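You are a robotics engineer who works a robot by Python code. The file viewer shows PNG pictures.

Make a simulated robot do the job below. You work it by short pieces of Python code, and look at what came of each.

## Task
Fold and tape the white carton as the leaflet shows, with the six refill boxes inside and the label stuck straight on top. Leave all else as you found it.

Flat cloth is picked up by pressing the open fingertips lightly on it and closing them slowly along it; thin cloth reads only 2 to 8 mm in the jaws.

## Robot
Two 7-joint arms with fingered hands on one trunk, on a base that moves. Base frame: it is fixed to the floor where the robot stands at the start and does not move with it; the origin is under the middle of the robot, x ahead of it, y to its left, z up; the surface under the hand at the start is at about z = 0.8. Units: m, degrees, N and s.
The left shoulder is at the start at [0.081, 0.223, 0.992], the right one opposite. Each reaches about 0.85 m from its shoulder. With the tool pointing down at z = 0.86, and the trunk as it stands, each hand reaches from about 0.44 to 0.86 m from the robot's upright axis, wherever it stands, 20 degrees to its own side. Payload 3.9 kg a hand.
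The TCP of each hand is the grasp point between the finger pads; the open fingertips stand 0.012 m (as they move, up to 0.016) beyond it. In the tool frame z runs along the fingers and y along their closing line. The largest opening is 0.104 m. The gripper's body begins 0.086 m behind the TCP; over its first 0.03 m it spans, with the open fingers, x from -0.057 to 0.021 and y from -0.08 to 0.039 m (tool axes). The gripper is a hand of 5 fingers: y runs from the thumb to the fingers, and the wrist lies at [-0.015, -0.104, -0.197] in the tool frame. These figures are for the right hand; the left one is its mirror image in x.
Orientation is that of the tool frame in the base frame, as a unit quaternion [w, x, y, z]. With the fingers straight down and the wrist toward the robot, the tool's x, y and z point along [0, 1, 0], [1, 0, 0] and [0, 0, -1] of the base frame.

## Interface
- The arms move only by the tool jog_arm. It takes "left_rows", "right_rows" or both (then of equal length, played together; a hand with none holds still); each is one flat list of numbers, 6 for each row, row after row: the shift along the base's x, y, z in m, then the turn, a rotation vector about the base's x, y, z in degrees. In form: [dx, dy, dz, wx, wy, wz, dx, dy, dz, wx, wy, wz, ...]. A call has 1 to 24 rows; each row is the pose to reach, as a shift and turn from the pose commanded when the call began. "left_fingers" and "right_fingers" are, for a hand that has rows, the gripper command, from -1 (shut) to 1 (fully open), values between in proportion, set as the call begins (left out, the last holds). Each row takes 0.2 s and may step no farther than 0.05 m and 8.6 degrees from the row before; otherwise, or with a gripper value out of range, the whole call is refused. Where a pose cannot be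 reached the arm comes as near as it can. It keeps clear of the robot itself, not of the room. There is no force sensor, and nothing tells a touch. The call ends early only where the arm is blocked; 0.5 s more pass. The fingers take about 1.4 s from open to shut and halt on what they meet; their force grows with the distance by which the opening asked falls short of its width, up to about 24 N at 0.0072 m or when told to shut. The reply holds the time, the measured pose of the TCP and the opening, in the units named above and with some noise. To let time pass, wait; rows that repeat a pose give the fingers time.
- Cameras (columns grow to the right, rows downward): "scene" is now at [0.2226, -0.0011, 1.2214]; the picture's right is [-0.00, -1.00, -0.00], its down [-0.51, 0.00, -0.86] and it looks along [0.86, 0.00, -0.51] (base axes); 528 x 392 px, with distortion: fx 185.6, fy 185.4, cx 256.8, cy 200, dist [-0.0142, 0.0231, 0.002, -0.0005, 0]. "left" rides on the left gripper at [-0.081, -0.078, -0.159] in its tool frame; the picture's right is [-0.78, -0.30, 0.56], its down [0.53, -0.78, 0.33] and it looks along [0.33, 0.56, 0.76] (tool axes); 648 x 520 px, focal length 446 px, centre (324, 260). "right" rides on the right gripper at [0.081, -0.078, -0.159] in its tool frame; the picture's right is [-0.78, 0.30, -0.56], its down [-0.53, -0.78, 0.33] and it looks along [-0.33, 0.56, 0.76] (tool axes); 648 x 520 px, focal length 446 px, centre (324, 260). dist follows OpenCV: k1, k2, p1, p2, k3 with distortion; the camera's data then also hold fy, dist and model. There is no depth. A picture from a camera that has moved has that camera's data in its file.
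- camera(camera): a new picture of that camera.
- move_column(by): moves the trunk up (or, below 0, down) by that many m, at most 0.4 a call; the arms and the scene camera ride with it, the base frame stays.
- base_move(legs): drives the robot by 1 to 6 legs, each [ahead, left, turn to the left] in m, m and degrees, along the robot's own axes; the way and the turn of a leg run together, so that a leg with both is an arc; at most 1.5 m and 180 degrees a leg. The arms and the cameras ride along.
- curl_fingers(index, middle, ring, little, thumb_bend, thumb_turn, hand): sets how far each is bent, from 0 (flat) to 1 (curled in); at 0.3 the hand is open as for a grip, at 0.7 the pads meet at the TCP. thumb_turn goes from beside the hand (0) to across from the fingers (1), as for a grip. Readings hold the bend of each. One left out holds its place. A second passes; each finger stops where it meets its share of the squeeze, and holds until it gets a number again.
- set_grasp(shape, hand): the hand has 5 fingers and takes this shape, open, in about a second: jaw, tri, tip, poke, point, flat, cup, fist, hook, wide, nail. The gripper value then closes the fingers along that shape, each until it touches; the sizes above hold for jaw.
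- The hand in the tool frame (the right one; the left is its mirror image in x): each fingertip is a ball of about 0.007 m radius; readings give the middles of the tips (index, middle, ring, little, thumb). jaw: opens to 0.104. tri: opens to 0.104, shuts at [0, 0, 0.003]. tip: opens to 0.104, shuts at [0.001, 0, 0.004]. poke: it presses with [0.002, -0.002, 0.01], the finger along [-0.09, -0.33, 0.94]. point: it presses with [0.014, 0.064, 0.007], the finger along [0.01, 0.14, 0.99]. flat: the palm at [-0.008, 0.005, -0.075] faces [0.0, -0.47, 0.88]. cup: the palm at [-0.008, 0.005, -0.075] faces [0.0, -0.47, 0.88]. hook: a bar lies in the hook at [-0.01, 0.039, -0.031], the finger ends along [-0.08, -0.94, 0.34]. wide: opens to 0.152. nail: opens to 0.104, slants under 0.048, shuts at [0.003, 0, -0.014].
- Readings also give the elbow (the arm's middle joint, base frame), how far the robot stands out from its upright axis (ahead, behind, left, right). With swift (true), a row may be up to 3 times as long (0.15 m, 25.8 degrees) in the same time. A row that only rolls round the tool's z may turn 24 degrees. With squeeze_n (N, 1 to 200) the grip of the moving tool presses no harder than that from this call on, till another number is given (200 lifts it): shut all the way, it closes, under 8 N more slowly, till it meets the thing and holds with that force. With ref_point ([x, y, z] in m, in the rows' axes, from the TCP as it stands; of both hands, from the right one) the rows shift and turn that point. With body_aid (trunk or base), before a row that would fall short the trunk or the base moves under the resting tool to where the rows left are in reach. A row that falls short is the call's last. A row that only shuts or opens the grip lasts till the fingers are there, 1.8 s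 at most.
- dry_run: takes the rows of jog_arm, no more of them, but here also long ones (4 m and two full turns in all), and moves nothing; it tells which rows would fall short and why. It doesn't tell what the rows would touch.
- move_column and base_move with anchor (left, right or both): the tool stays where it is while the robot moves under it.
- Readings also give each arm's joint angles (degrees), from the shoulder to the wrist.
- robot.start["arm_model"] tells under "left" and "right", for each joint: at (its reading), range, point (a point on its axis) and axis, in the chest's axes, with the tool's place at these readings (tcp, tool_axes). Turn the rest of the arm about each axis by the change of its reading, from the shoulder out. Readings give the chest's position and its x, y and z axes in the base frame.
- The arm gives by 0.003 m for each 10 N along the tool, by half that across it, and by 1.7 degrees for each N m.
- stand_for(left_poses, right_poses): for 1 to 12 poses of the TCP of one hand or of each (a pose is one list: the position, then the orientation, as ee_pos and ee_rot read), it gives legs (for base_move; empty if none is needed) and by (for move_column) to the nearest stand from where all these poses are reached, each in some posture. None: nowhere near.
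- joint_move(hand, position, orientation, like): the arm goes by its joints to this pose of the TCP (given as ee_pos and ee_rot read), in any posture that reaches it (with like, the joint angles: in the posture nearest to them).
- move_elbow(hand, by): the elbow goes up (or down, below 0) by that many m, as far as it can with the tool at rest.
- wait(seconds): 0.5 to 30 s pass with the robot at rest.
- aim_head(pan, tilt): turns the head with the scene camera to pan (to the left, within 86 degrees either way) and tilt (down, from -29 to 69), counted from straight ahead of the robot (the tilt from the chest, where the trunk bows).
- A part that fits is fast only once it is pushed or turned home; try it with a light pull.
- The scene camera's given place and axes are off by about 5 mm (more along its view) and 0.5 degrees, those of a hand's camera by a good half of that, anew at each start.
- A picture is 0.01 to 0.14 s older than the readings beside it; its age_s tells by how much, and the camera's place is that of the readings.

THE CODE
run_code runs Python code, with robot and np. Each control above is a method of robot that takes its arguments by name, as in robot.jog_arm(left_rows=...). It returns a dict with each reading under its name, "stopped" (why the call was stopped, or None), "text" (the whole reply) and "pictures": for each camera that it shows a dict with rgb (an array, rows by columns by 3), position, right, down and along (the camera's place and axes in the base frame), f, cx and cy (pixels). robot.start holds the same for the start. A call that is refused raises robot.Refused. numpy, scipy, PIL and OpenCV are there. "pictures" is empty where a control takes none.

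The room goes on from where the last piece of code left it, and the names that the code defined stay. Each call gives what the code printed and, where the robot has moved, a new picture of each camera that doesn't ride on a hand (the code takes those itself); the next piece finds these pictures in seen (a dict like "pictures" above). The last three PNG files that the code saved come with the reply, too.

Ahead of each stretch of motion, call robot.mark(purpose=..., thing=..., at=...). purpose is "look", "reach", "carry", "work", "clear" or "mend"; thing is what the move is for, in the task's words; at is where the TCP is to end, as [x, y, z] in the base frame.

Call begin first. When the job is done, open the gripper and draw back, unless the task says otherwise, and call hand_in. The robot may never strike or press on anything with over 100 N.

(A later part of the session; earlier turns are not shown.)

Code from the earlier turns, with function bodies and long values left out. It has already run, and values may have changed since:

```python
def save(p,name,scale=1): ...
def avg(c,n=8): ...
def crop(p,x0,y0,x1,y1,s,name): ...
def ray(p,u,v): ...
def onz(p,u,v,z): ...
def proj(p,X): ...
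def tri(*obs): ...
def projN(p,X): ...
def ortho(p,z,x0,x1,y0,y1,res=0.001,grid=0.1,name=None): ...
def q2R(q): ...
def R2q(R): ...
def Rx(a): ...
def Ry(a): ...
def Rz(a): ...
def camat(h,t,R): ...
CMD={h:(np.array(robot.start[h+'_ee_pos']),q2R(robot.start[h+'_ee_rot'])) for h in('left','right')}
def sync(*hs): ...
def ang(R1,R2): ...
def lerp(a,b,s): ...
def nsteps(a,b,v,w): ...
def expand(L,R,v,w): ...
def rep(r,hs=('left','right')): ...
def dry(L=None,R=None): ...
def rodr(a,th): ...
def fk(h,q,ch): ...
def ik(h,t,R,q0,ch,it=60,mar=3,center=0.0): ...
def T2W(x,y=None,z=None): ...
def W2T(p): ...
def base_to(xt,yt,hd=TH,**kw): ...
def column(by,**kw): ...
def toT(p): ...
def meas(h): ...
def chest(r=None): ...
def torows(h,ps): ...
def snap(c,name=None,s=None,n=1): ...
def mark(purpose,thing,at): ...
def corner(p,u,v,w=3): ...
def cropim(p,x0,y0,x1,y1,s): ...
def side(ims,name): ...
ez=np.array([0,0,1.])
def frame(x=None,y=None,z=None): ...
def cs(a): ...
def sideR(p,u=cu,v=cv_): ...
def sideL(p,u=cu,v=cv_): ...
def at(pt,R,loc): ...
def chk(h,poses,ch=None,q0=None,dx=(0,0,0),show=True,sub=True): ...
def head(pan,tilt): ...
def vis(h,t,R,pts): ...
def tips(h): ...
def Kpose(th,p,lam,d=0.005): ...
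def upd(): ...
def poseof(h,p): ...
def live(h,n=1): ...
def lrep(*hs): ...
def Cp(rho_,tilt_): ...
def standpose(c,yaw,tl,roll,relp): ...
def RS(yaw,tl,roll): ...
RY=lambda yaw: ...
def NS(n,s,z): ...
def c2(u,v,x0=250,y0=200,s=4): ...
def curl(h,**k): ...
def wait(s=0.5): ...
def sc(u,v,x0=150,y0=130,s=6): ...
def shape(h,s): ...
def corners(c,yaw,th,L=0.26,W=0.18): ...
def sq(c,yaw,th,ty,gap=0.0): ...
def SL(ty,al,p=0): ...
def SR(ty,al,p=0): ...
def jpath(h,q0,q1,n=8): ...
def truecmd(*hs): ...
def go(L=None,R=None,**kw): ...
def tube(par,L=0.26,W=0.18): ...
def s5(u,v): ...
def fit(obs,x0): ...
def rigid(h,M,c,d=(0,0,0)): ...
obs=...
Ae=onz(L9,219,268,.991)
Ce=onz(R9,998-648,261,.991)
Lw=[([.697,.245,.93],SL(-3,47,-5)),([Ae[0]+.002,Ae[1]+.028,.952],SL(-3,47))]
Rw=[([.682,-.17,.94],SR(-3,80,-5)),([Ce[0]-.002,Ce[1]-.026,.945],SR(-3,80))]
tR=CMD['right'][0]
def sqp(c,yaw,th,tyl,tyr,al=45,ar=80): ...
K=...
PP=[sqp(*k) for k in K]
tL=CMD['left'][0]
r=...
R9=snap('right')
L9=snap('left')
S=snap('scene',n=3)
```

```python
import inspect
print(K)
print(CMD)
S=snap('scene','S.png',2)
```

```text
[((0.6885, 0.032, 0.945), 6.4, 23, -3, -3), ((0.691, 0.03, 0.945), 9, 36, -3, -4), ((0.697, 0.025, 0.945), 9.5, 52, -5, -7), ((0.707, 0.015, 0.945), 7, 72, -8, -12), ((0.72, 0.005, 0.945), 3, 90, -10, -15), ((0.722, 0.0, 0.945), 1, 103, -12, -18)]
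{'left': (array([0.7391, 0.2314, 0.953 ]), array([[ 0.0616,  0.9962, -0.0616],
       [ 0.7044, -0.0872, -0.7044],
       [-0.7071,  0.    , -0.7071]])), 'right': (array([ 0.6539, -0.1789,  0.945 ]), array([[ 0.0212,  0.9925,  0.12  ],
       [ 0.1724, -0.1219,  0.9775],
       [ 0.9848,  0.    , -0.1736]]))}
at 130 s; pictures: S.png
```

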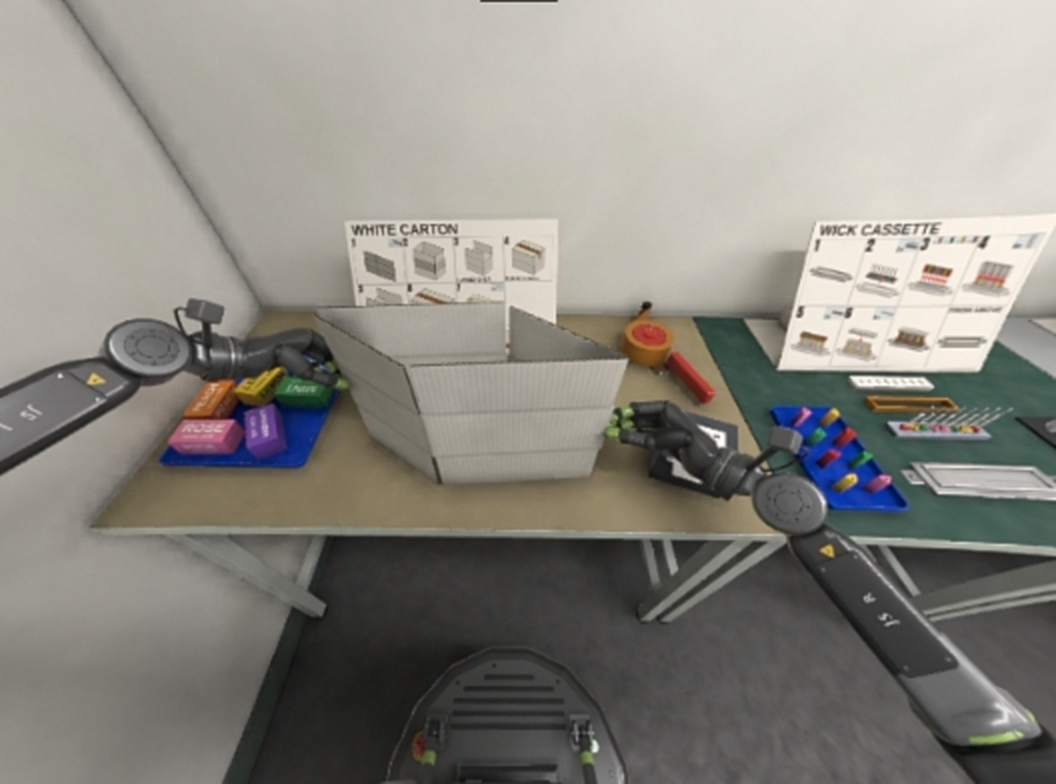

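```python
print(dry(L=[p[0] for p in PP[3:]],R=[p[1] for p in PP[3:]]))
for p in PP[3:]: print(p[0][0],p[1][0],np.linalg.norm(p[0][0]-p[1][0]))
mark('work','white carton',PP[4][1][0])
go(L=[p[0] for p in PP[3:5]],R=[p[1] for p in PP[3:5]],v=0.008)
lrep('left','right')
S=snap('scene'); Lp=snap('left'); Rp=snap('right')
side([cropim(S,110,110,370,270,4)],'S.png')
side([Lp['rgb'],Rp['rgb']],'H.png')
```

```text
every row is in reach
left fingertips at the last pose, as now bent (base frame): [[0.819, -0.138, 0.954], [0.825, -0.126, 0.943], [0.832, -0.113, 0.933], [0.843, -0.098, 0.931], [0.803, -0.121, 0.95]]
right fingertips at the last pose, as now bent (base frame): [[0.576, -0.3, 0.95], [0.574, -0.303, 0.933], [0.569, -0.308, 0.917], [0.564, -0.321, 0.905], [0.559, -0.291, 0.944]]
{'stopped': None, 'text': 'every row is in reach\nleft fingertips at the last pose, as now bent (base frame): [[0.819, -0.138, 0.954], [0.825, -0.126, 0.943], [0.832, -0.113, 0.933], [0.843, -0.098, 0.931], [0.803, -0.121, 0.95]]\nright fingertips at the last pose, as now bent (base frame): [[0.576, -0.3, 0.95], [0.574, -0.303, 0.933], [0.569, -0.308, 0.917], [0.564, -0.321, 0.905], [0.559, -0.291, 0.944]]', 'every row is in reach': '', 'left fingertips at the last pose, as now bent (base frame)': [[0.819, -0.138, 0.954], [0.825, -0.126, 0.943], [0.832, -0.113, 0.933], [0.843, -0.098, 0.931], [0.803, -0.121, 0.95]], 'right fingertips at the last pose, as now bent (base frame)': [[0.576, -0.3, 0.95], [0.574, -0.303, 0.933], [0.569, -0.308, 0.917], [0.564, -0.321, 0.905], [0.559, -0.291, 0.944]], 'pictures': {}}
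[0.7774 0.1933 0.953 ] [ 0.636  -0.1609  0.945 ] 0.3814960556501189
[0.8095 0.1499 0.953 ] [ 0.6302 -0.1377  0.945 ] 0.3389674984803252
[0.8151 0.121  0.953 ] [ 0.6287 -0.1189  0.945 ] 0.3038535737215713
t 133.2
 left: pos [0.81   0.1486 0.9524] err [ 0.5 -1.3 -0.6]mm 0.4deg w=0.0028 q=[62.2, 47.7, -58.1, 78.3, -78.0, 47.4, -162.1]
 right: pos [ 0.632  -0.1377  0.9444] err [ 1.8  0.  -0.6]mm 0.3deg w=0.0037 q=[-8.8, 29.6, -8.6, 126.8, -124.5, 28.6, -122.3]
 live left [0.8094 0.1508 0.9527] err [-0.1  0.9 -0.3] 0.38 bend [0.68, 0.69, 0.69, 0.69, 0.69, 1.0] 
   tips [[0.8173, 0.1429, 0.9542], [0.8179, 0.1544, 0.9421], [0.8005, 0.1503, 0.9508]]
 live right [ 0.6327 -0.1371  0.9438] err [ 2.5  0.6 -1.2] 0.29 bend [0.71, 0.7, 0.7, 0.7, 0.68, 1.0] 
   tips [[0.64, -0.1346, 0.9489], [0.6384, -0.1378, 0.9328], [0.6271, -0.135, 0.9446]]
Traceback (most recent call last):
  File "code69", line 9, in <module>
    side([Lp['rgb'],Rp['rgb']],'H.png')
    ~~~~^^^^^^^^^^^^^^^^^^^^^^^^^^^^^^^
  File "code13", line 6, in side
    Wd=sum(i.width for i in ims);Hh=max(i.height for i in ims); o=Image.new('RGB',(Wd,Hh)); x=0
  File "code13", line 6, in <genexpr>
    Wd=sum(i.width for i in ims);Hh=max(i.height for i in ims); o=Image.new('RGB',(Wd,Hh)); x=0
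           ^^^^^^^
AttributeError: 'numpy.ndarray' object has no attribute 'width'
at 133 s; pictures: scene, S.png
```

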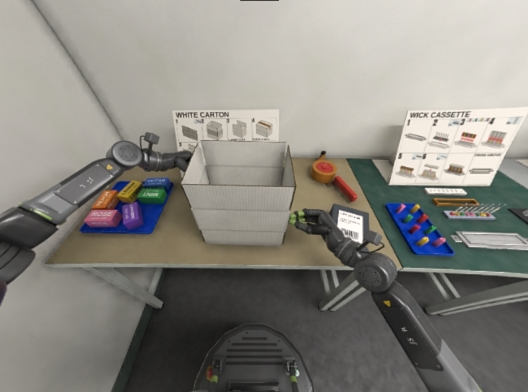

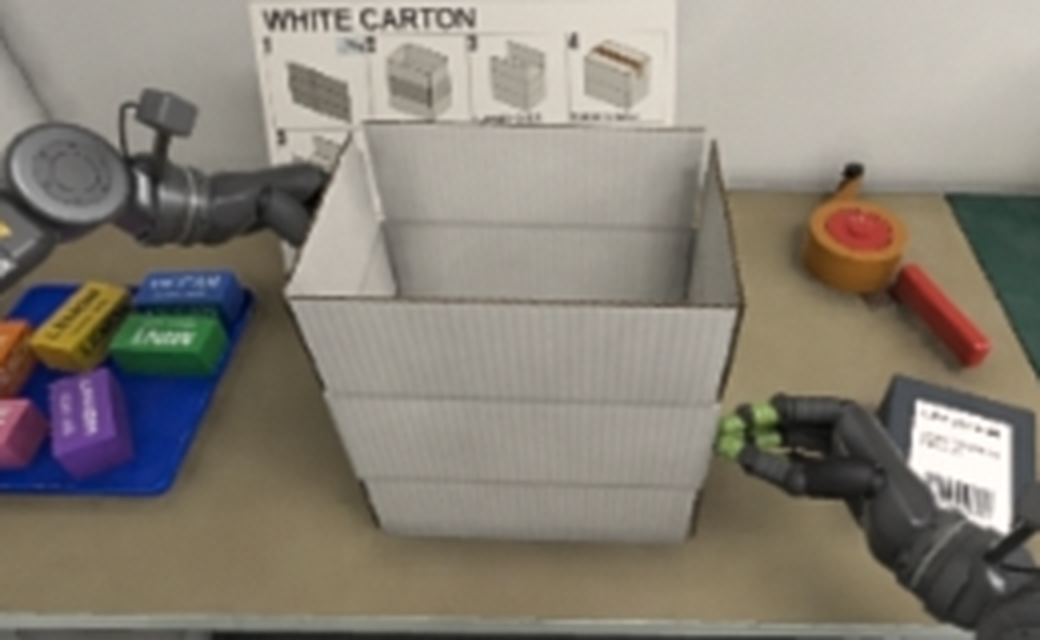

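```python
from PIL import Image
def im(p): return Image.fromarray(p['rgb'])
side([im(Lp),im(Rp)],'H.png')
ortho(S,1.083,0.55,0.9,-0.2,0.2,res=0.0005,grid=0.05,name='O.png')
print(tube((0.72,0.005,3,90)))
```

```text
Traceback (most recent call last):
  File "code70", line 6, in <module>
    print(tube((0.72,0.005,3,90)))
          ~~~~^^^^^^^^^^^^^^^^^^^
  File "code63", line 5, in tube
    cx,cy,cz,yaw,th,rx,ry=par; A,B,C,D=corners((0,0,0),0,th,L,W); M=Rz(yaw)@Ry(ry)@Rx(rx)
    ^^^^^^^^^^^^^^^^^^^^^
ValueError: not enough values to unpack (expected 7, got 4)
at 133 s; pictures: H.png, O.png
```

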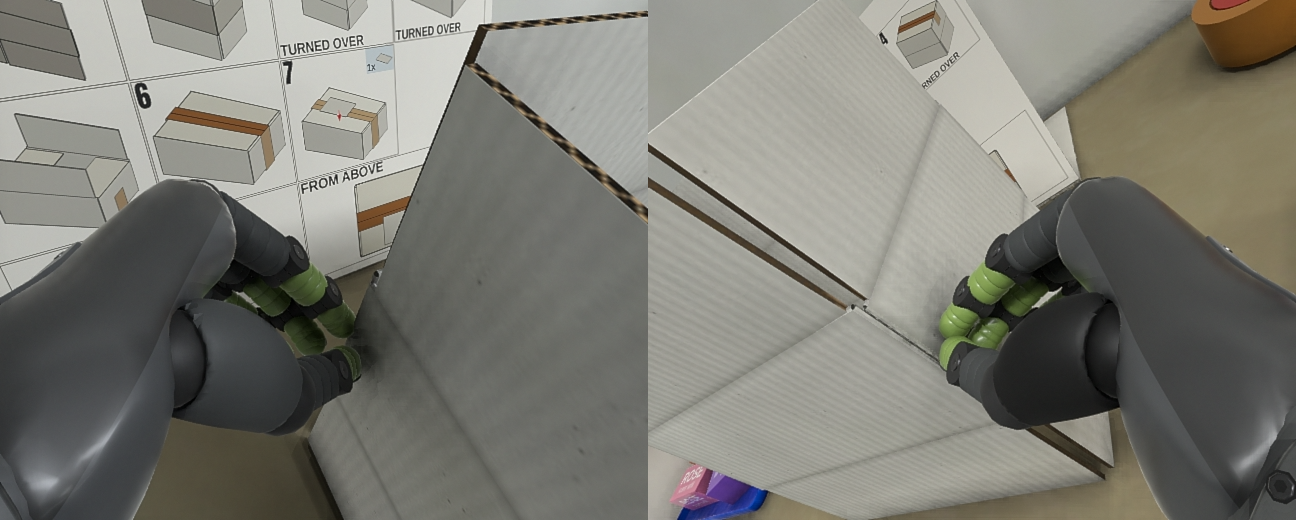

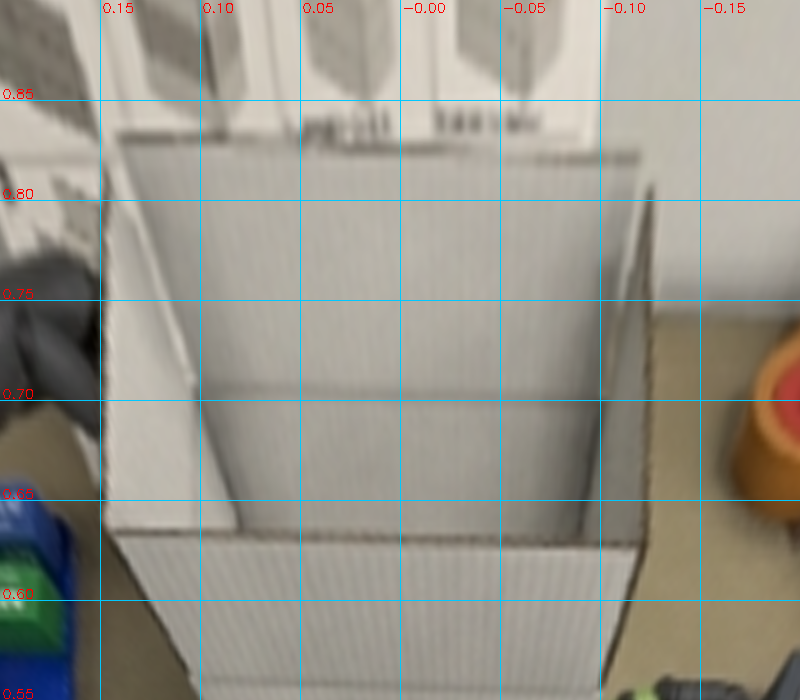

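```python
p6=sqp((.722,.0,.945),1,104.5,-12,-18)
print(p6[0][0],p6[1][0])
mark('work','white carton',p6[1][0])
go(L=[p6[0]],R=[p6[1]],v=0.006)
lrep('left','right')
S=snap('scene'); Lp=snap('left'); Rp=snap('right')
side([im(Lp),im(Rp)],'H.png')
ortho(S,1.083,0.55,0.9,-0.2,0.2,res=0.0005,grid=0.05,name='O.png')
```

```text
[0.8146 0.1186 0.953 ] [ 0.6292 -0.1166  0.945 ]
t 134.9
 left: pos [0.8153 0.1189 0.9539] err [0.7 0.3 0.9]mm 0.5deg w=0.0028 q=[63.7, 43.5, -59.0, 76.2, -79.2, 48.2, -161.9]
 right: pos [ 0.6308 -0.1177  0.9452] err [ 1.6 -1.2  0.2]mm 0.5deg w=0.0024 q=[-9.8, 20.8, -8.9, 128.8, -135.7, 32.8, -119.1]
 live left [0.8147 0.119  0.9515] err [ 0.1  0.3 -1.5] 0.55 bend [0.69, 0.69, 0.69, 0.69, 0.69, 1.0] 
   tips [[0.8223, 0.1107, 0.9529], [0.8233, 0.1223, 0.9408], [0.8063, 0.1198, 0.9486]]
 live right [ 0.6335 -0.1164  0.9427] err [ 4.3  0.1 -2.3] 0.19 bend [0.69, 0.69, 0.69, 0.69, 0.69, 1.0] 
   tips [[0.6436, -0.1145, 0.9483], [0.6425, -0.1179, 0.9316], [0.6254, -0.1112, 0.9417]]
at 135 s; pictures: scene, H.png, O.png
```

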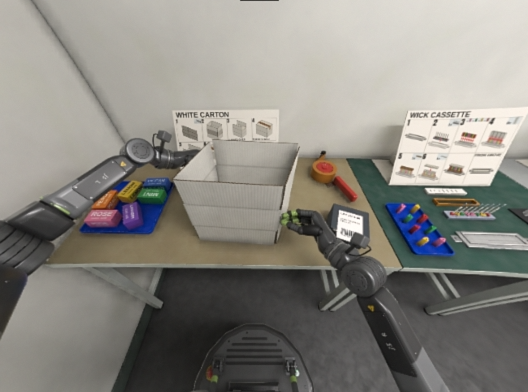

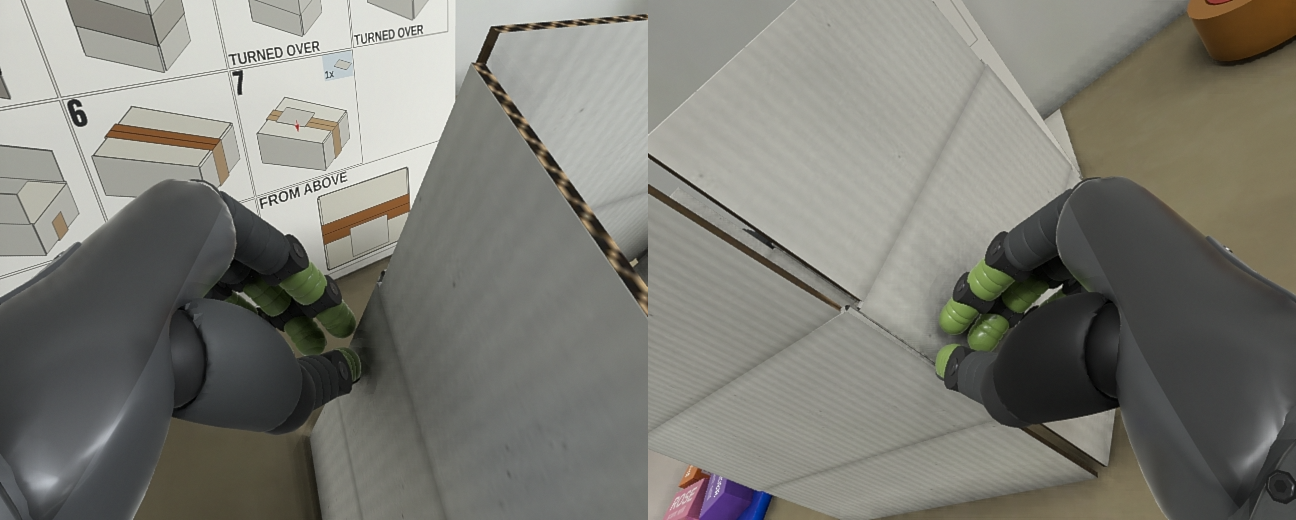

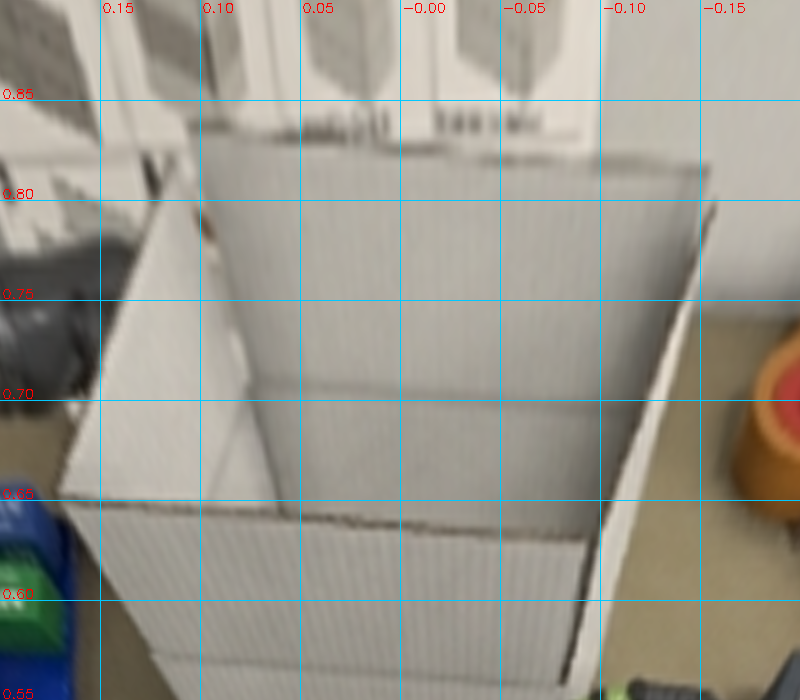

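```python
p7=sqp((.721,.003,.945),4.5,92,-10,-15); p8=sqp((.72,.005,.945),5.5,84,-10,-15)
mark('clear','white carton',p8[1][0])
go(L=[p7[0],p8[0]],R=[p7[1],p8[1]],v=0.008)
S=snap('scene'); Lp=snap('left'); Rp=snap('right')
side([im(Lp),im(Rp)],'H.png')
ortho(S,1.083,0.55,0.9,-0.2,0.2,res=0.0005,grid=0.05,name='O.png')
```

```text
t 137.7
 left: pos [0.8018 0.1622 0.9528] err [ 0.4 -1.  -0.2]mm 0.5deg w=0.0051 q=[60.8, 49.6, -56.7, 79.2, -76.7, 48.2, -163.5]
 right: pos [ 0.6394 -0.1506  0.9452] err [1.3 0.2 0.2]mm 0.4deg w=0.0019 q=[-7.9, 32.0, -8.0, 125.3, -121.7, 27.7, -122.5]
at 138 s; pictures: scene, H.png, O.png
```

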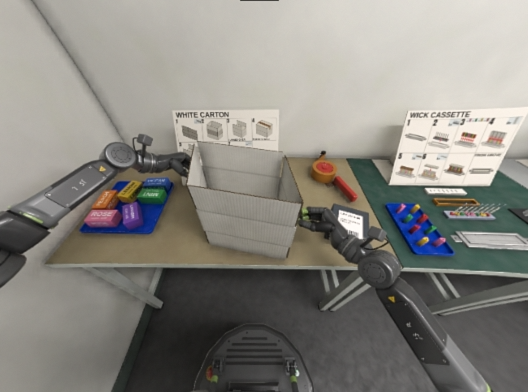

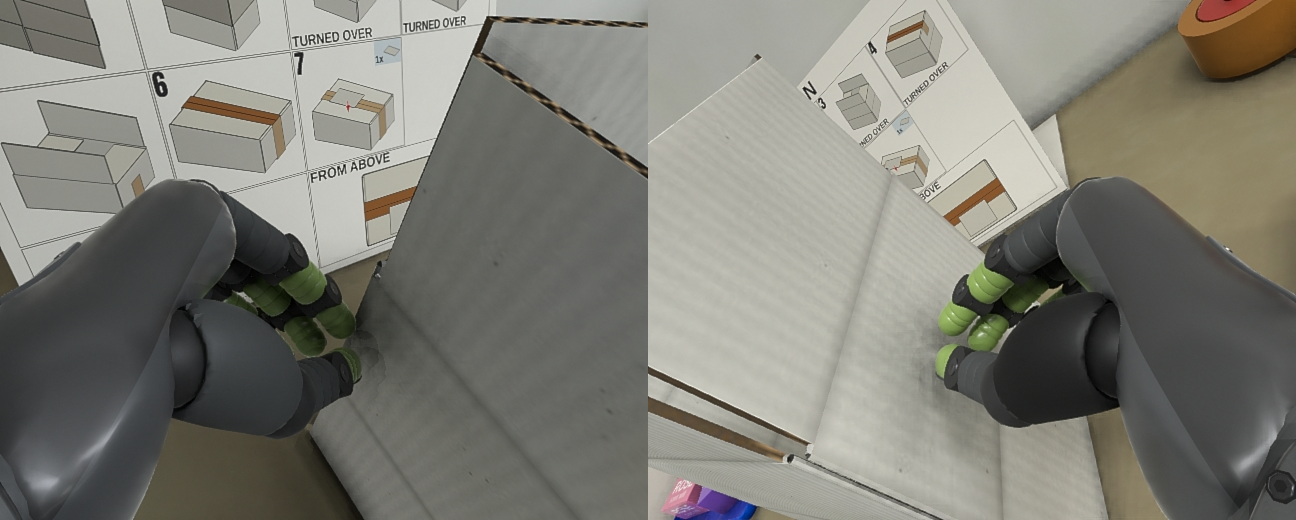

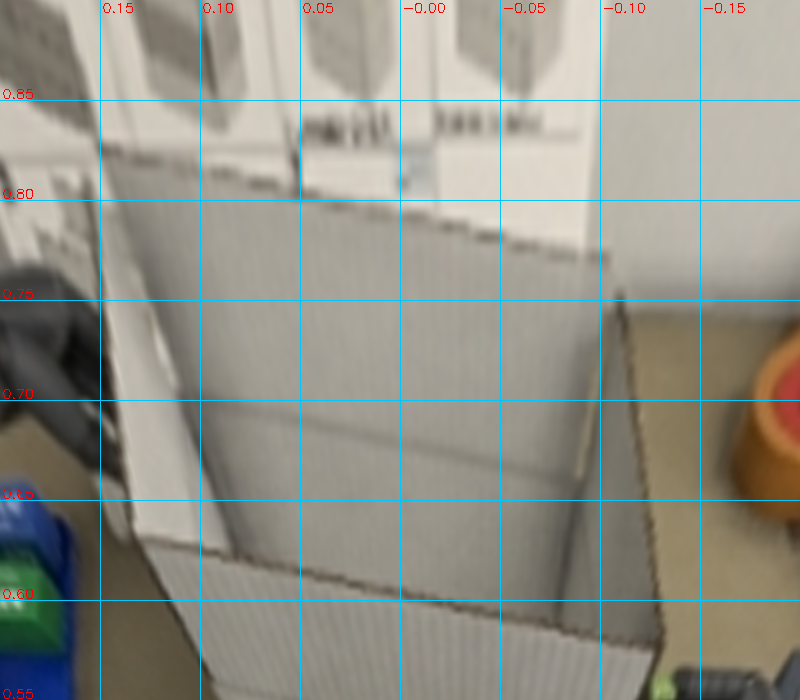

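```python
S=snap('scene',n=3)
side([cropim(S,110,130,370,270,5)],'S.png')
```

```text
at 138 s; pictures: S.png
```

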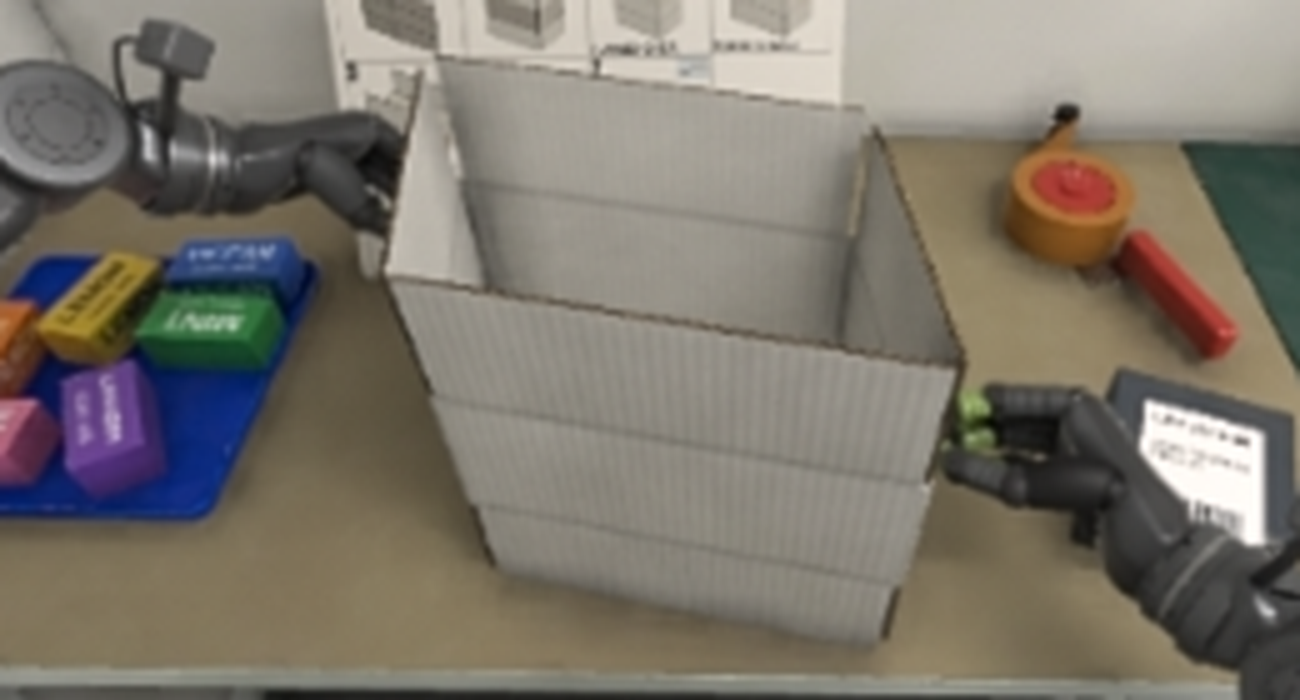

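```python
obs=[('D',0.05,S,s5(434,398)),('D',-0.05,S,s5(480,505)),('C',0.05,S,s5(930,483)),('C',-0.05,S,s5(897,585)),('A',0.05,S,s5(462,182)),('B',0.05,S,s5(850,236)),
     ('C',0.05,Rp,(152,455)),('B',0.05,Rp,(245,175)),('A',0.05,Lp,(381,275))]
x=fit(obs,[0.7,0,0.941,12,70,0,0])
tb=tube(x)
for n_ in 'ABCD': print(n_,tb(n_,0).round(4))
print(tips('left').round(4)); print(tips('right').round(4))
for n_,p_,uv in [('C',Rp,(152,455)),('B',Rp,(245,175)),('A',Lp,(381,275))]: print(n_,onz(p_,*uv,0.991).round(4))
```

```text
fit [  0.691   0.011   0.943 -10.298  71.707   1.613   0.035] res [ 1.2  0.7 -1.2 -0.3 -0.3  0.2  0.1 -1.2 -0.4  1.7  0.3  2.1 -0.2 -0.4 -1.3 -0.3  0.2 -1.5]
A [0.8038 0.1516 0.9478]
B [ 0.7573 -0.1041  0.9405]
C [ 0.5791 -0.1291  0.939 ]
D [0.6256 0.1266 0.9463]
[[0.8089 0.1543 0.9551]
 [0.8103 0.1658 0.9421]
 [0.8136 0.1799 0.9332]
 [0.8185 0.199  0.9305]
 [0.7921 0.1617 0.9506]]
[[ 0.6477 -0.1479  0.9502]
 [ 0.6485 -0.1517  0.9341]
 [ 0.6467 -0.1574  0.9176]
 [ 0.6451 -0.1725  0.9047]
 [ 0.6311 -0.1458  0.9442]]
C [ 0.576  -0.1365  0.991 ]
B [ 0.7396 -0.1207  0.991 ]
A [0.8035 0.1487 0.991 ]
at 138 s; pictures: none, as the robot has not moved
```

```python
def segd(p,a,b):
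    p,a,b=p[:2],a[:2],b[:2]; t=np.clip((p-a)@(b-a)/((b-a)@(b-a)),0,1); return np.linalg.norm(p-a-t*(b-a))
def sq2(c,psi,th,tyl,tyr,off=0.0,g=0.011,al=45,ar=80,show=False):
    A,B,C,D=corners((c[0],c[1],0.945),th-90+psi,th); out=[]
    for h,R_,K0,K1,K2 in(('left',SL(tyl,al),A,D,B),('right',SR(tyr,ar),C,B,D)):
        sx=-1 if h=='left' else 1
        idx=np.array([0.006*sx,g/2+0.007,0.0035]); thb=np.array([0,-g/2-0.0075,0.003])
        main,oth=(thb,idx) if h=='left' else (idx,thb)
        e=(K1-K0)/np.linalg.norm(K1-K0); n=np.cross(ez,e); n=n*np.sign(n@(K0-K2))
        best=0.004
        for s in np.arange(0.004,0.0185,0.0005):
            t=K0+e*s+n*0.0085-R_@main; q=t+R_@oth
            if min(segd(q,K0,K1),segd(q,K0,K2))>=0.0085: best=s
            else: break
        t=K0+e*best+n*0.0085-R_@main; t[2]=0.953 if h=='left' else 0.945
        d=(A-C)/np.linalg.norm(A-C); t=t+d*off*(1 if h=='left' else -1)
        if show: print(h,'s',round(best,4),t.round(4),end=' | ')
        out.append((t,R_))
    if show: print()
    return out
K2=[((0.690,0.008),8,71.5,-12,-25,0.008),((0.690,0.008),8,71.5,-12,-25),((0.708,0.005),5,85,-12,-25),((0.722,0.0),-3,100,-10,-25),((0.730,0.0),-10,114,-8,-25),((0.733,0.0),-15,125,-6,-25)]
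P2=[sq2(*k,show=True) for k in K2]
_=dry(L=[p[0] for p in P2],R=[p[1] for p in P2])
_=chk('left',[p[0] for p in P2]); _=chk('right',[p[1] for p in P2])
print(CMD['left'][0],CMD['right'][0])
```

```text
left s 0.0145 [0.8054 0.1604 0.953 ] | right s 0.0145 [ 0.5745 -0.1438  0.945 ] | 
left s 0.0145 [0.8004 0.1541 0.953 ] | right s 0.0145 [ 0.5795 -0.1375  0.945 ] | 
left s 0.0145 [0.7956 0.1494 0.953 ] | right s 0.0145 [ 0.6203 -0.1388  0.945 ] | 
left s 0.016 [0.7937 0.1335 0.953 ] | right s 0.0155 [ 0.6498 -0.1324  0.945 ] | 
left s 0.018 [0.7841 0.1223 0.953 ] | right s 0.017 [ 0.6749 -0.1206  0.945 ] | 
left s 0.018 [0.7734 0.1125 0.953 ] | right s 0.018 [ 0.6925 -0.1105  0.945 ] | 
every row is in reach
left fingertips at the last pose, as now bent (base frame): [[0.777, -0.131, 0.955], [0.781, -0.12, 0.943], [0.788, -0.107, 0.933], [0.797, -0.09, 0.931], [0.762, -0.12, 0.951]]
right fingertips at the last pose, as now bent (base frame): [[0.638, -0.312, 0.95], [0.637, -0.314, 0.933], [0.632, -0.32, 0.917], [0.624, -0.332, 0.904], [0.624, -0.302, 0.944]]
l 0 [  59   46  -51   75  -79   53 -167] err 0mm 0.0deg elbow [0.44 0.41 1.06] wrist [0.73 0.33 1.08]
l 1 [  57   45  -48   77  -82   54 -165] err 0mm 0.0deg elbow [0.44 0.41 1.05] wrist [0.73 0.32 1.08]
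l 2 [  55   45  -47   79  -83   54 -163] err 0mm 0.0deg elbow [0.44 0.41 1.04] wrist [0.72 0.32 1.08]
l 3 [  55   46  -49   83  -87   51 -157] err 0mm 0.0deg elbow [0.44 0.41 1.04] wrist [0.72 0.3  1.08]
l 4 [  56   47  -52   88  -90   47 -150] err 0mm 0.0deg elbow [0.43 0.42 1.05] wrist [0.7  0.29 1.08]
l 5 [  57   50  -56   93  -94   43 -142] err 0mm 0.0deg elbow [0.43 0.43 1.06] wrist [0.69 0.27 1.08]
r 0 [ -26   15   -2  138 -138   30 -124] err 0mm 0.0deg elbow [ 0.11 -0.34  0.89] wrist [ 0.4  -0.28  0.96]
r 1 [ -24   12   -2  137 -138   32 -125] err 0mm 0.0deg elbow [ 0.12 -0.33  0.88] wrist [ 0.4  -0.27  0.96]
r 2 [ -16   12   -3  132 -139   35 -123] err 0mm 0.0deg elbow [ 0.16 -0.32  0.87] wrist [ 0.44 -0.27  0.96]
r 3 [ -10   11   -4  128 -141   36 -122] err 0mm 0.0deg elbow [ 0.19 -0.32  0.86] wrist [ 0.47 -0.27  0.96]
r 4 [  -5    9   -6  124 -143   37 -121] err 0mm 0.0deg elbow [ 0.22 -0.31  0.85] wrist [ 0.5  -0.25  0.96]
r 5 [  -2    8   -7  121 -145   37 -120] err 0mm 0.0deg elbow [ 0.24 -0.3   0.85] wrist [ 0.51 -0.24  0.96]
[0.8014 0.1631 0.953 ] [ 0.6382 -0.1508  0.945 ]
at 138 s; pictures: scene
```

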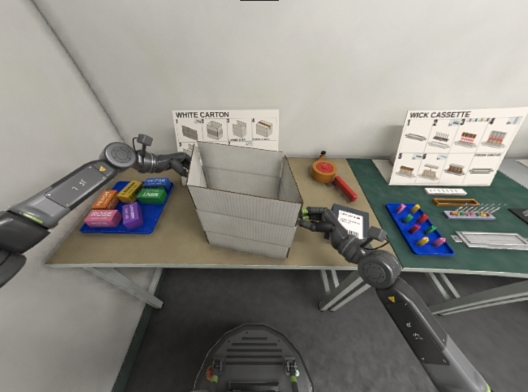

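```python
mark('mend','white carton',P2[1][1][0])
go(L=[(CMD['left'][0]+[0.004,0.001,0],SL(-11,45)),P2[0][0],P2[1][0]],R=[((0.580,-0.158,0.945),SR(-23,80)),P2[0][1],P2[1][1]],lf=-0.8,rf=-0.8,v=[0.02,0.008,0.005])
lrep('left','right')
S=snap('scene'); Lp=snap('left'); Rp=snap('right')
side([im(Lp),im(Rp)],'H.png')
```

```text
t 139.5
 left: pos [0.8009 0.1528 0.9534] err [ 0.5 -1.3  0.4]mm 0.3deg w=0.0117 q=[61.0, 48.3, -56.5, 78.3, -75.9, 49.2, -165.5]
 right: pos [ 0.5797 -0.1364  0.9441] err [ 0.2  1.1 -0.9]mm 0.1deg w=0.0093 q=[-24.9, 15.7, -4.3, 138.2, -142.4, 29.4, -120.0]
 live left [0.7997 0.1552 0.9518] err [-0.7  1.1 -1.2] 0.46 bend [0.66, 0.66, 0.66, 0.66, 0.65, 1.0] 
   tips [[0.8102, 0.145, 0.9535], [0.812, 0.1567, 0.9414], [0.7865, 0.1564, 0.9497]]
 live right [ 0.5801 -0.1359  0.9445] err [ 0.6  1.7 -0.5] 0.22 bend [0.65, 0.66, 0.66, 0.66, 0.66, 1.0] 
   tips [[0.5941, -0.1371, 0.9502], [0.5919, -0.1394, 0.9334], [0.5685, -0.1271, 0.9432]]
at 140 s; pictures: scene, H.png
```

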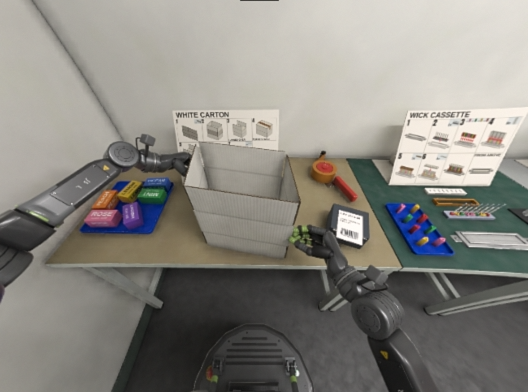

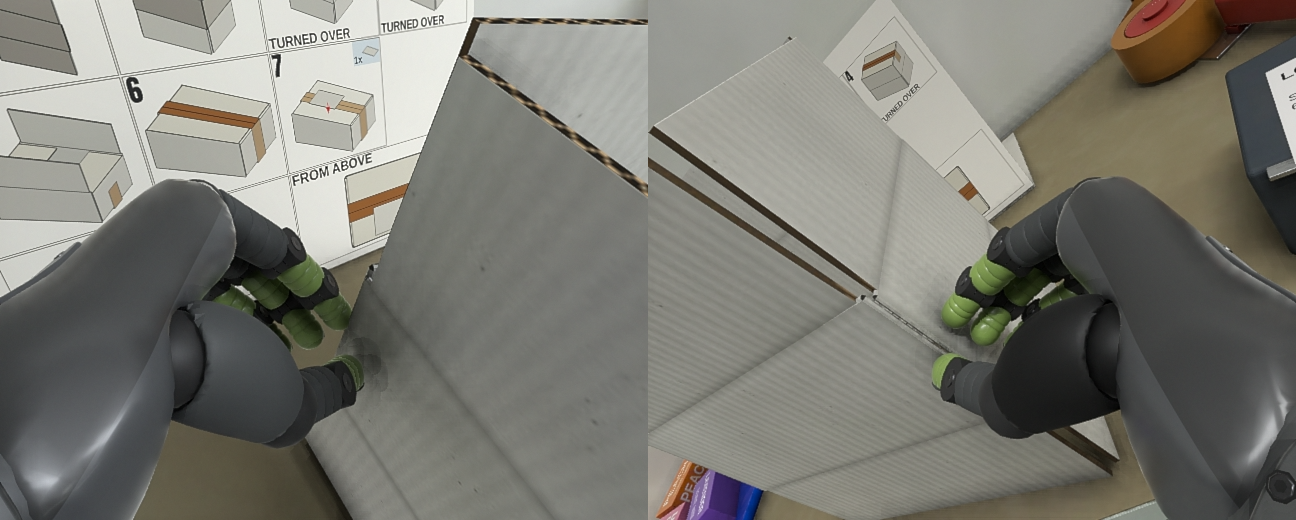

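```python
mark('work','white carton',P2[5][1][0])
go(L=[p[0] for p in P2[2:]],R=[p[1] for p in P2[2:]],v=0.009)
lrep('left','right')
S=snap('scene'); Lp=snap('left'); Rp=snap('right')
side([im(Lp),im(Rp)],'H.png')
ortho(S,1.083,0.55,0.95,-0.22,0.22,res=0.0005,grid=0.05,name='O.png')
```

```text
t 143.2
 left: pos [0.7729 0.1129 0.9531] err [-0.6  0.4  0.1]mm 0.2deg w=0.009 q=[61.6, 52.0, -63.3, 93.3, -90.7, 39.3, -142.2]
 right: pos [ 0.6924 -0.1096  0.9442] err [-0.1  1.  -0.8]mm 0.1deg w=0.0093 q=[-2.2, 8.5, -8.1, 121.6, -146.3, 36.8, -118.8]
 live left [0.7738 0.1148 0.9527] err [ 0.4  2.3 -0.3] 0.45 bend [0.65, 0.66, 0.66, 0.66, 0.66, 1.0] 
   tips [[0.7847, 0.1052, 0.9529], [0.7859, 0.1175, 0.9423], [0.7603, 0.1149, 0.9494]]
 live right [ 0.6935 -0.1081  0.9457] err [1.1 2.5 0.7] 0.14 bend [0.65, 0.66, 0.66, 0.66, 0.67, 1.0] 
   tips [[0.7075, -0.1093, 0.9513], [0.7053, -0.1116, 0.9345], [0.6819, -0.0993, 0.9444]]
at 143 s; pictures: scene, H.png, O.png
```

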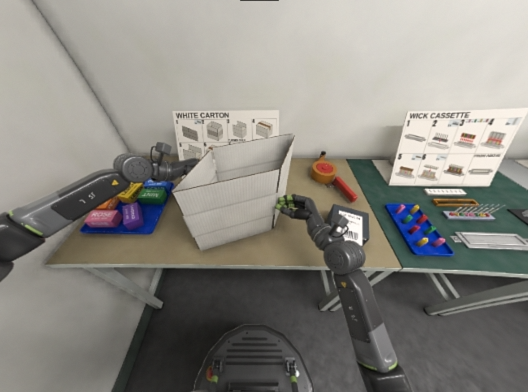

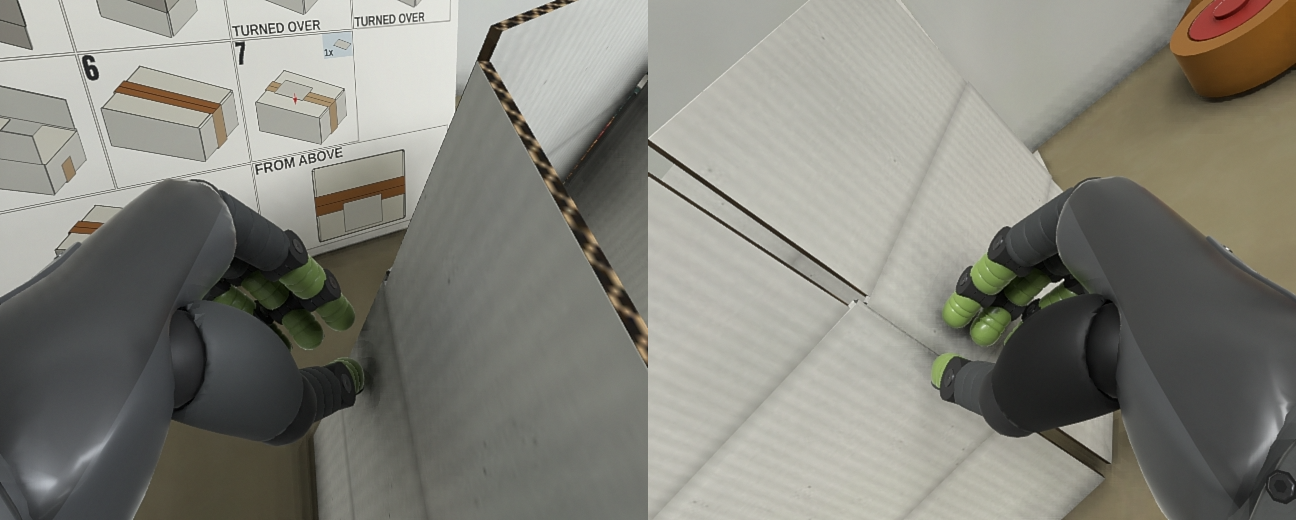

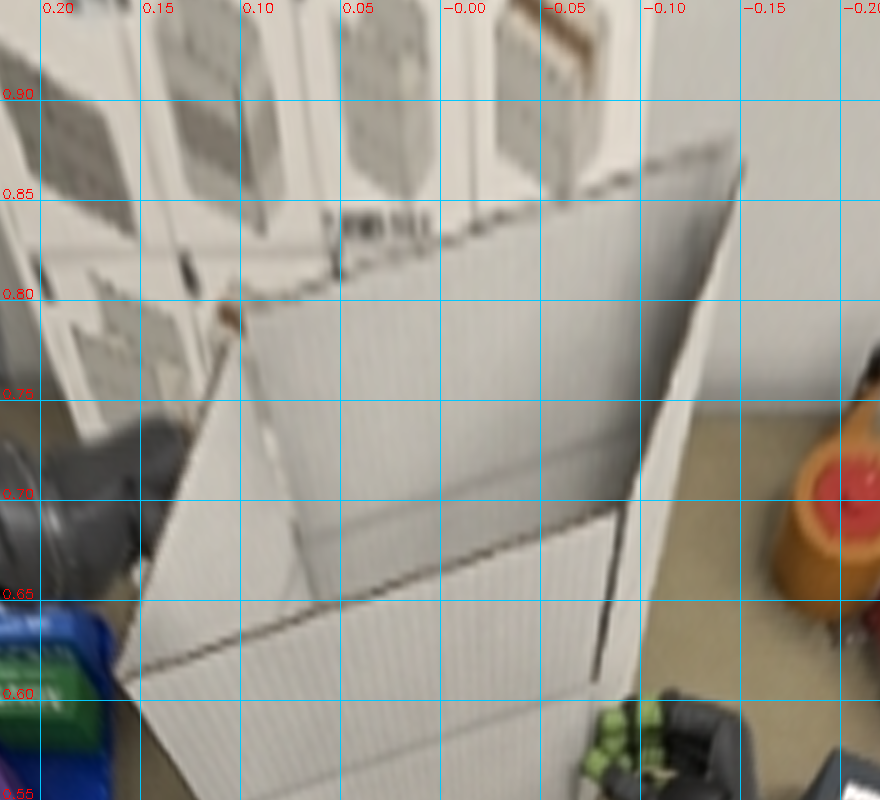

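```python
K3=[((0.730,0.0),-9,112,-8,-25),((0.724,0.0),-2,98,-10,-25),((0.72,0.0),3,86,-12,-25)]
P3=[sq2(*k,show=True) for k in K3]
mark('clear','white carton',P3[-1][1][0])
go(L=[p[0] for p in P3],R=[p[1] for p in P3],v=0.009)
S=snap('scene'); Lp=snap('left'); Rp=snap('right')
side([im(Lp),im(Rp)],'H.png')
ortho(S,1.083,0.55,0.95,-0.22,0.22,res=0.0005,grid=0.05,name='O.png')
```

```text
left s 0.018 [0.7864 0.1241 0.953 ] | right s 0.0165 [ 0.6721 -0.1224  0.945 ] | 
left s 0.016 [0.7978 0.135  0.953 ] | right s 0.015 [ 0.6491 -0.134   0.945 ] | 
left s 0.015 [0.8099 0.1418 0.953 ] | right s 0.0145 [ 0.6296 -0.1412  0.945 ] | 
t 145.5
 left: pos [0.8131 0.1414 0.9538] err [ 3.2 -0.4  0.8]mm 0.4deg w=0.0117 q=[62.5, 45.9, -58.1, 75.8, -75.9, 48.7, -165.7]
 right: pos [ 0.6292 -0.141   0.9441] err [-0.3  0.2 -0.9]mm 0.1deg w=0.0085 q=[-14.5, 15.1, -4.4, 131.2, -141.3, 33.0, -118.9]
at 145 s; pictures: scene, H.png, O.png
```

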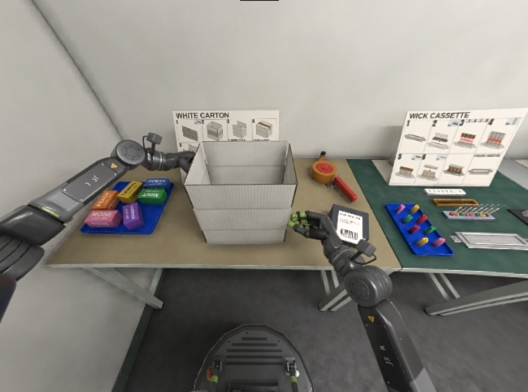

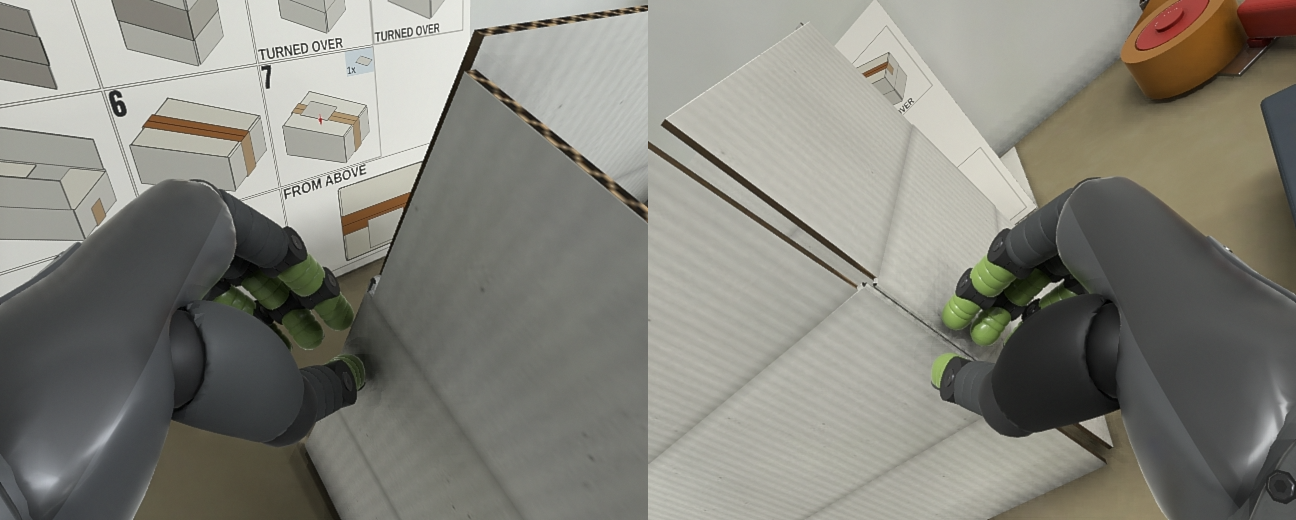

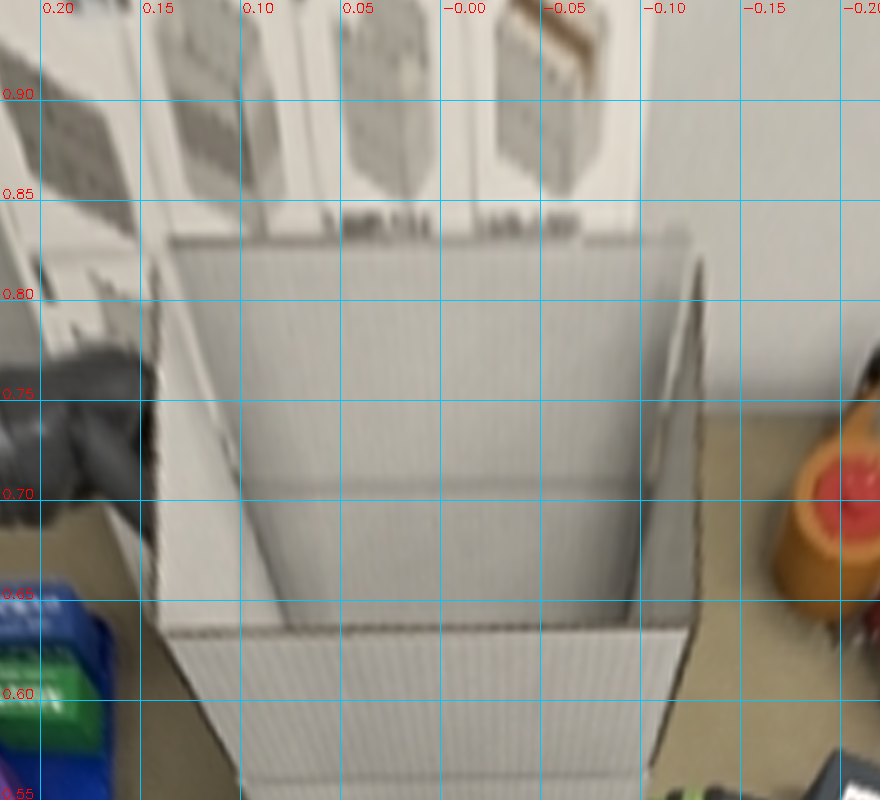

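```python
for n_,p_,uv in [('C',Rp,(221,286)),('B',Rp,(257,139)),('A',Lp,(373,292))]: print(n_,onz(p_,*uv,0.991).round(4))
print('Atop',onz(Lp,470,70,1.080).round(4),'Ctop short',onz(Rp,666-648,122,1.080).round(4),'Btop short',onz(Rp,805-648,24,1.080).round(4))
lrep('left','right')
side([cropim(Lp,280,220,440,420,4),cropim(Rp,200,240,360,440,4)],'H.png')
```

```text
C [ 0.633 -0.132  0.991]
B [ 0.7822 -0.1309  0.991 ]
A [0.8088 0.1338 0.991 ]
Atop [0.8059 0.1378 1.08  ] Ctop short [ 0.6642 -0.1141  1.08  ] Btop short [ 0.8385 -0.1194  1.08  ]
 live left [0.8114 0.1426 0.9532] err [1.5 0.8 0.2] 0.61 bend [0.67, 0.66, 0.66, 0.66, 0.65, 1.0] 
   tips [[0.8218, 0.1337, 0.9547], [0.8237, 0.144, 0.9429], [0.7984, 0.1428, 0.9513]]
 live right [ 0.6303 -0.1399  0.9436] err [ 0.7  1.3 -1.4] 0.22 bend [0.66, 0.66, 0.66, 0.66, 0.67, 1.0] 
   tips [[0.6436, -0.1405, 0.9486], [0.642, -0.1434, 0.9325], [0.6186, -0.1311, 0.9424]]
at 145 s; pictures: H.png
```

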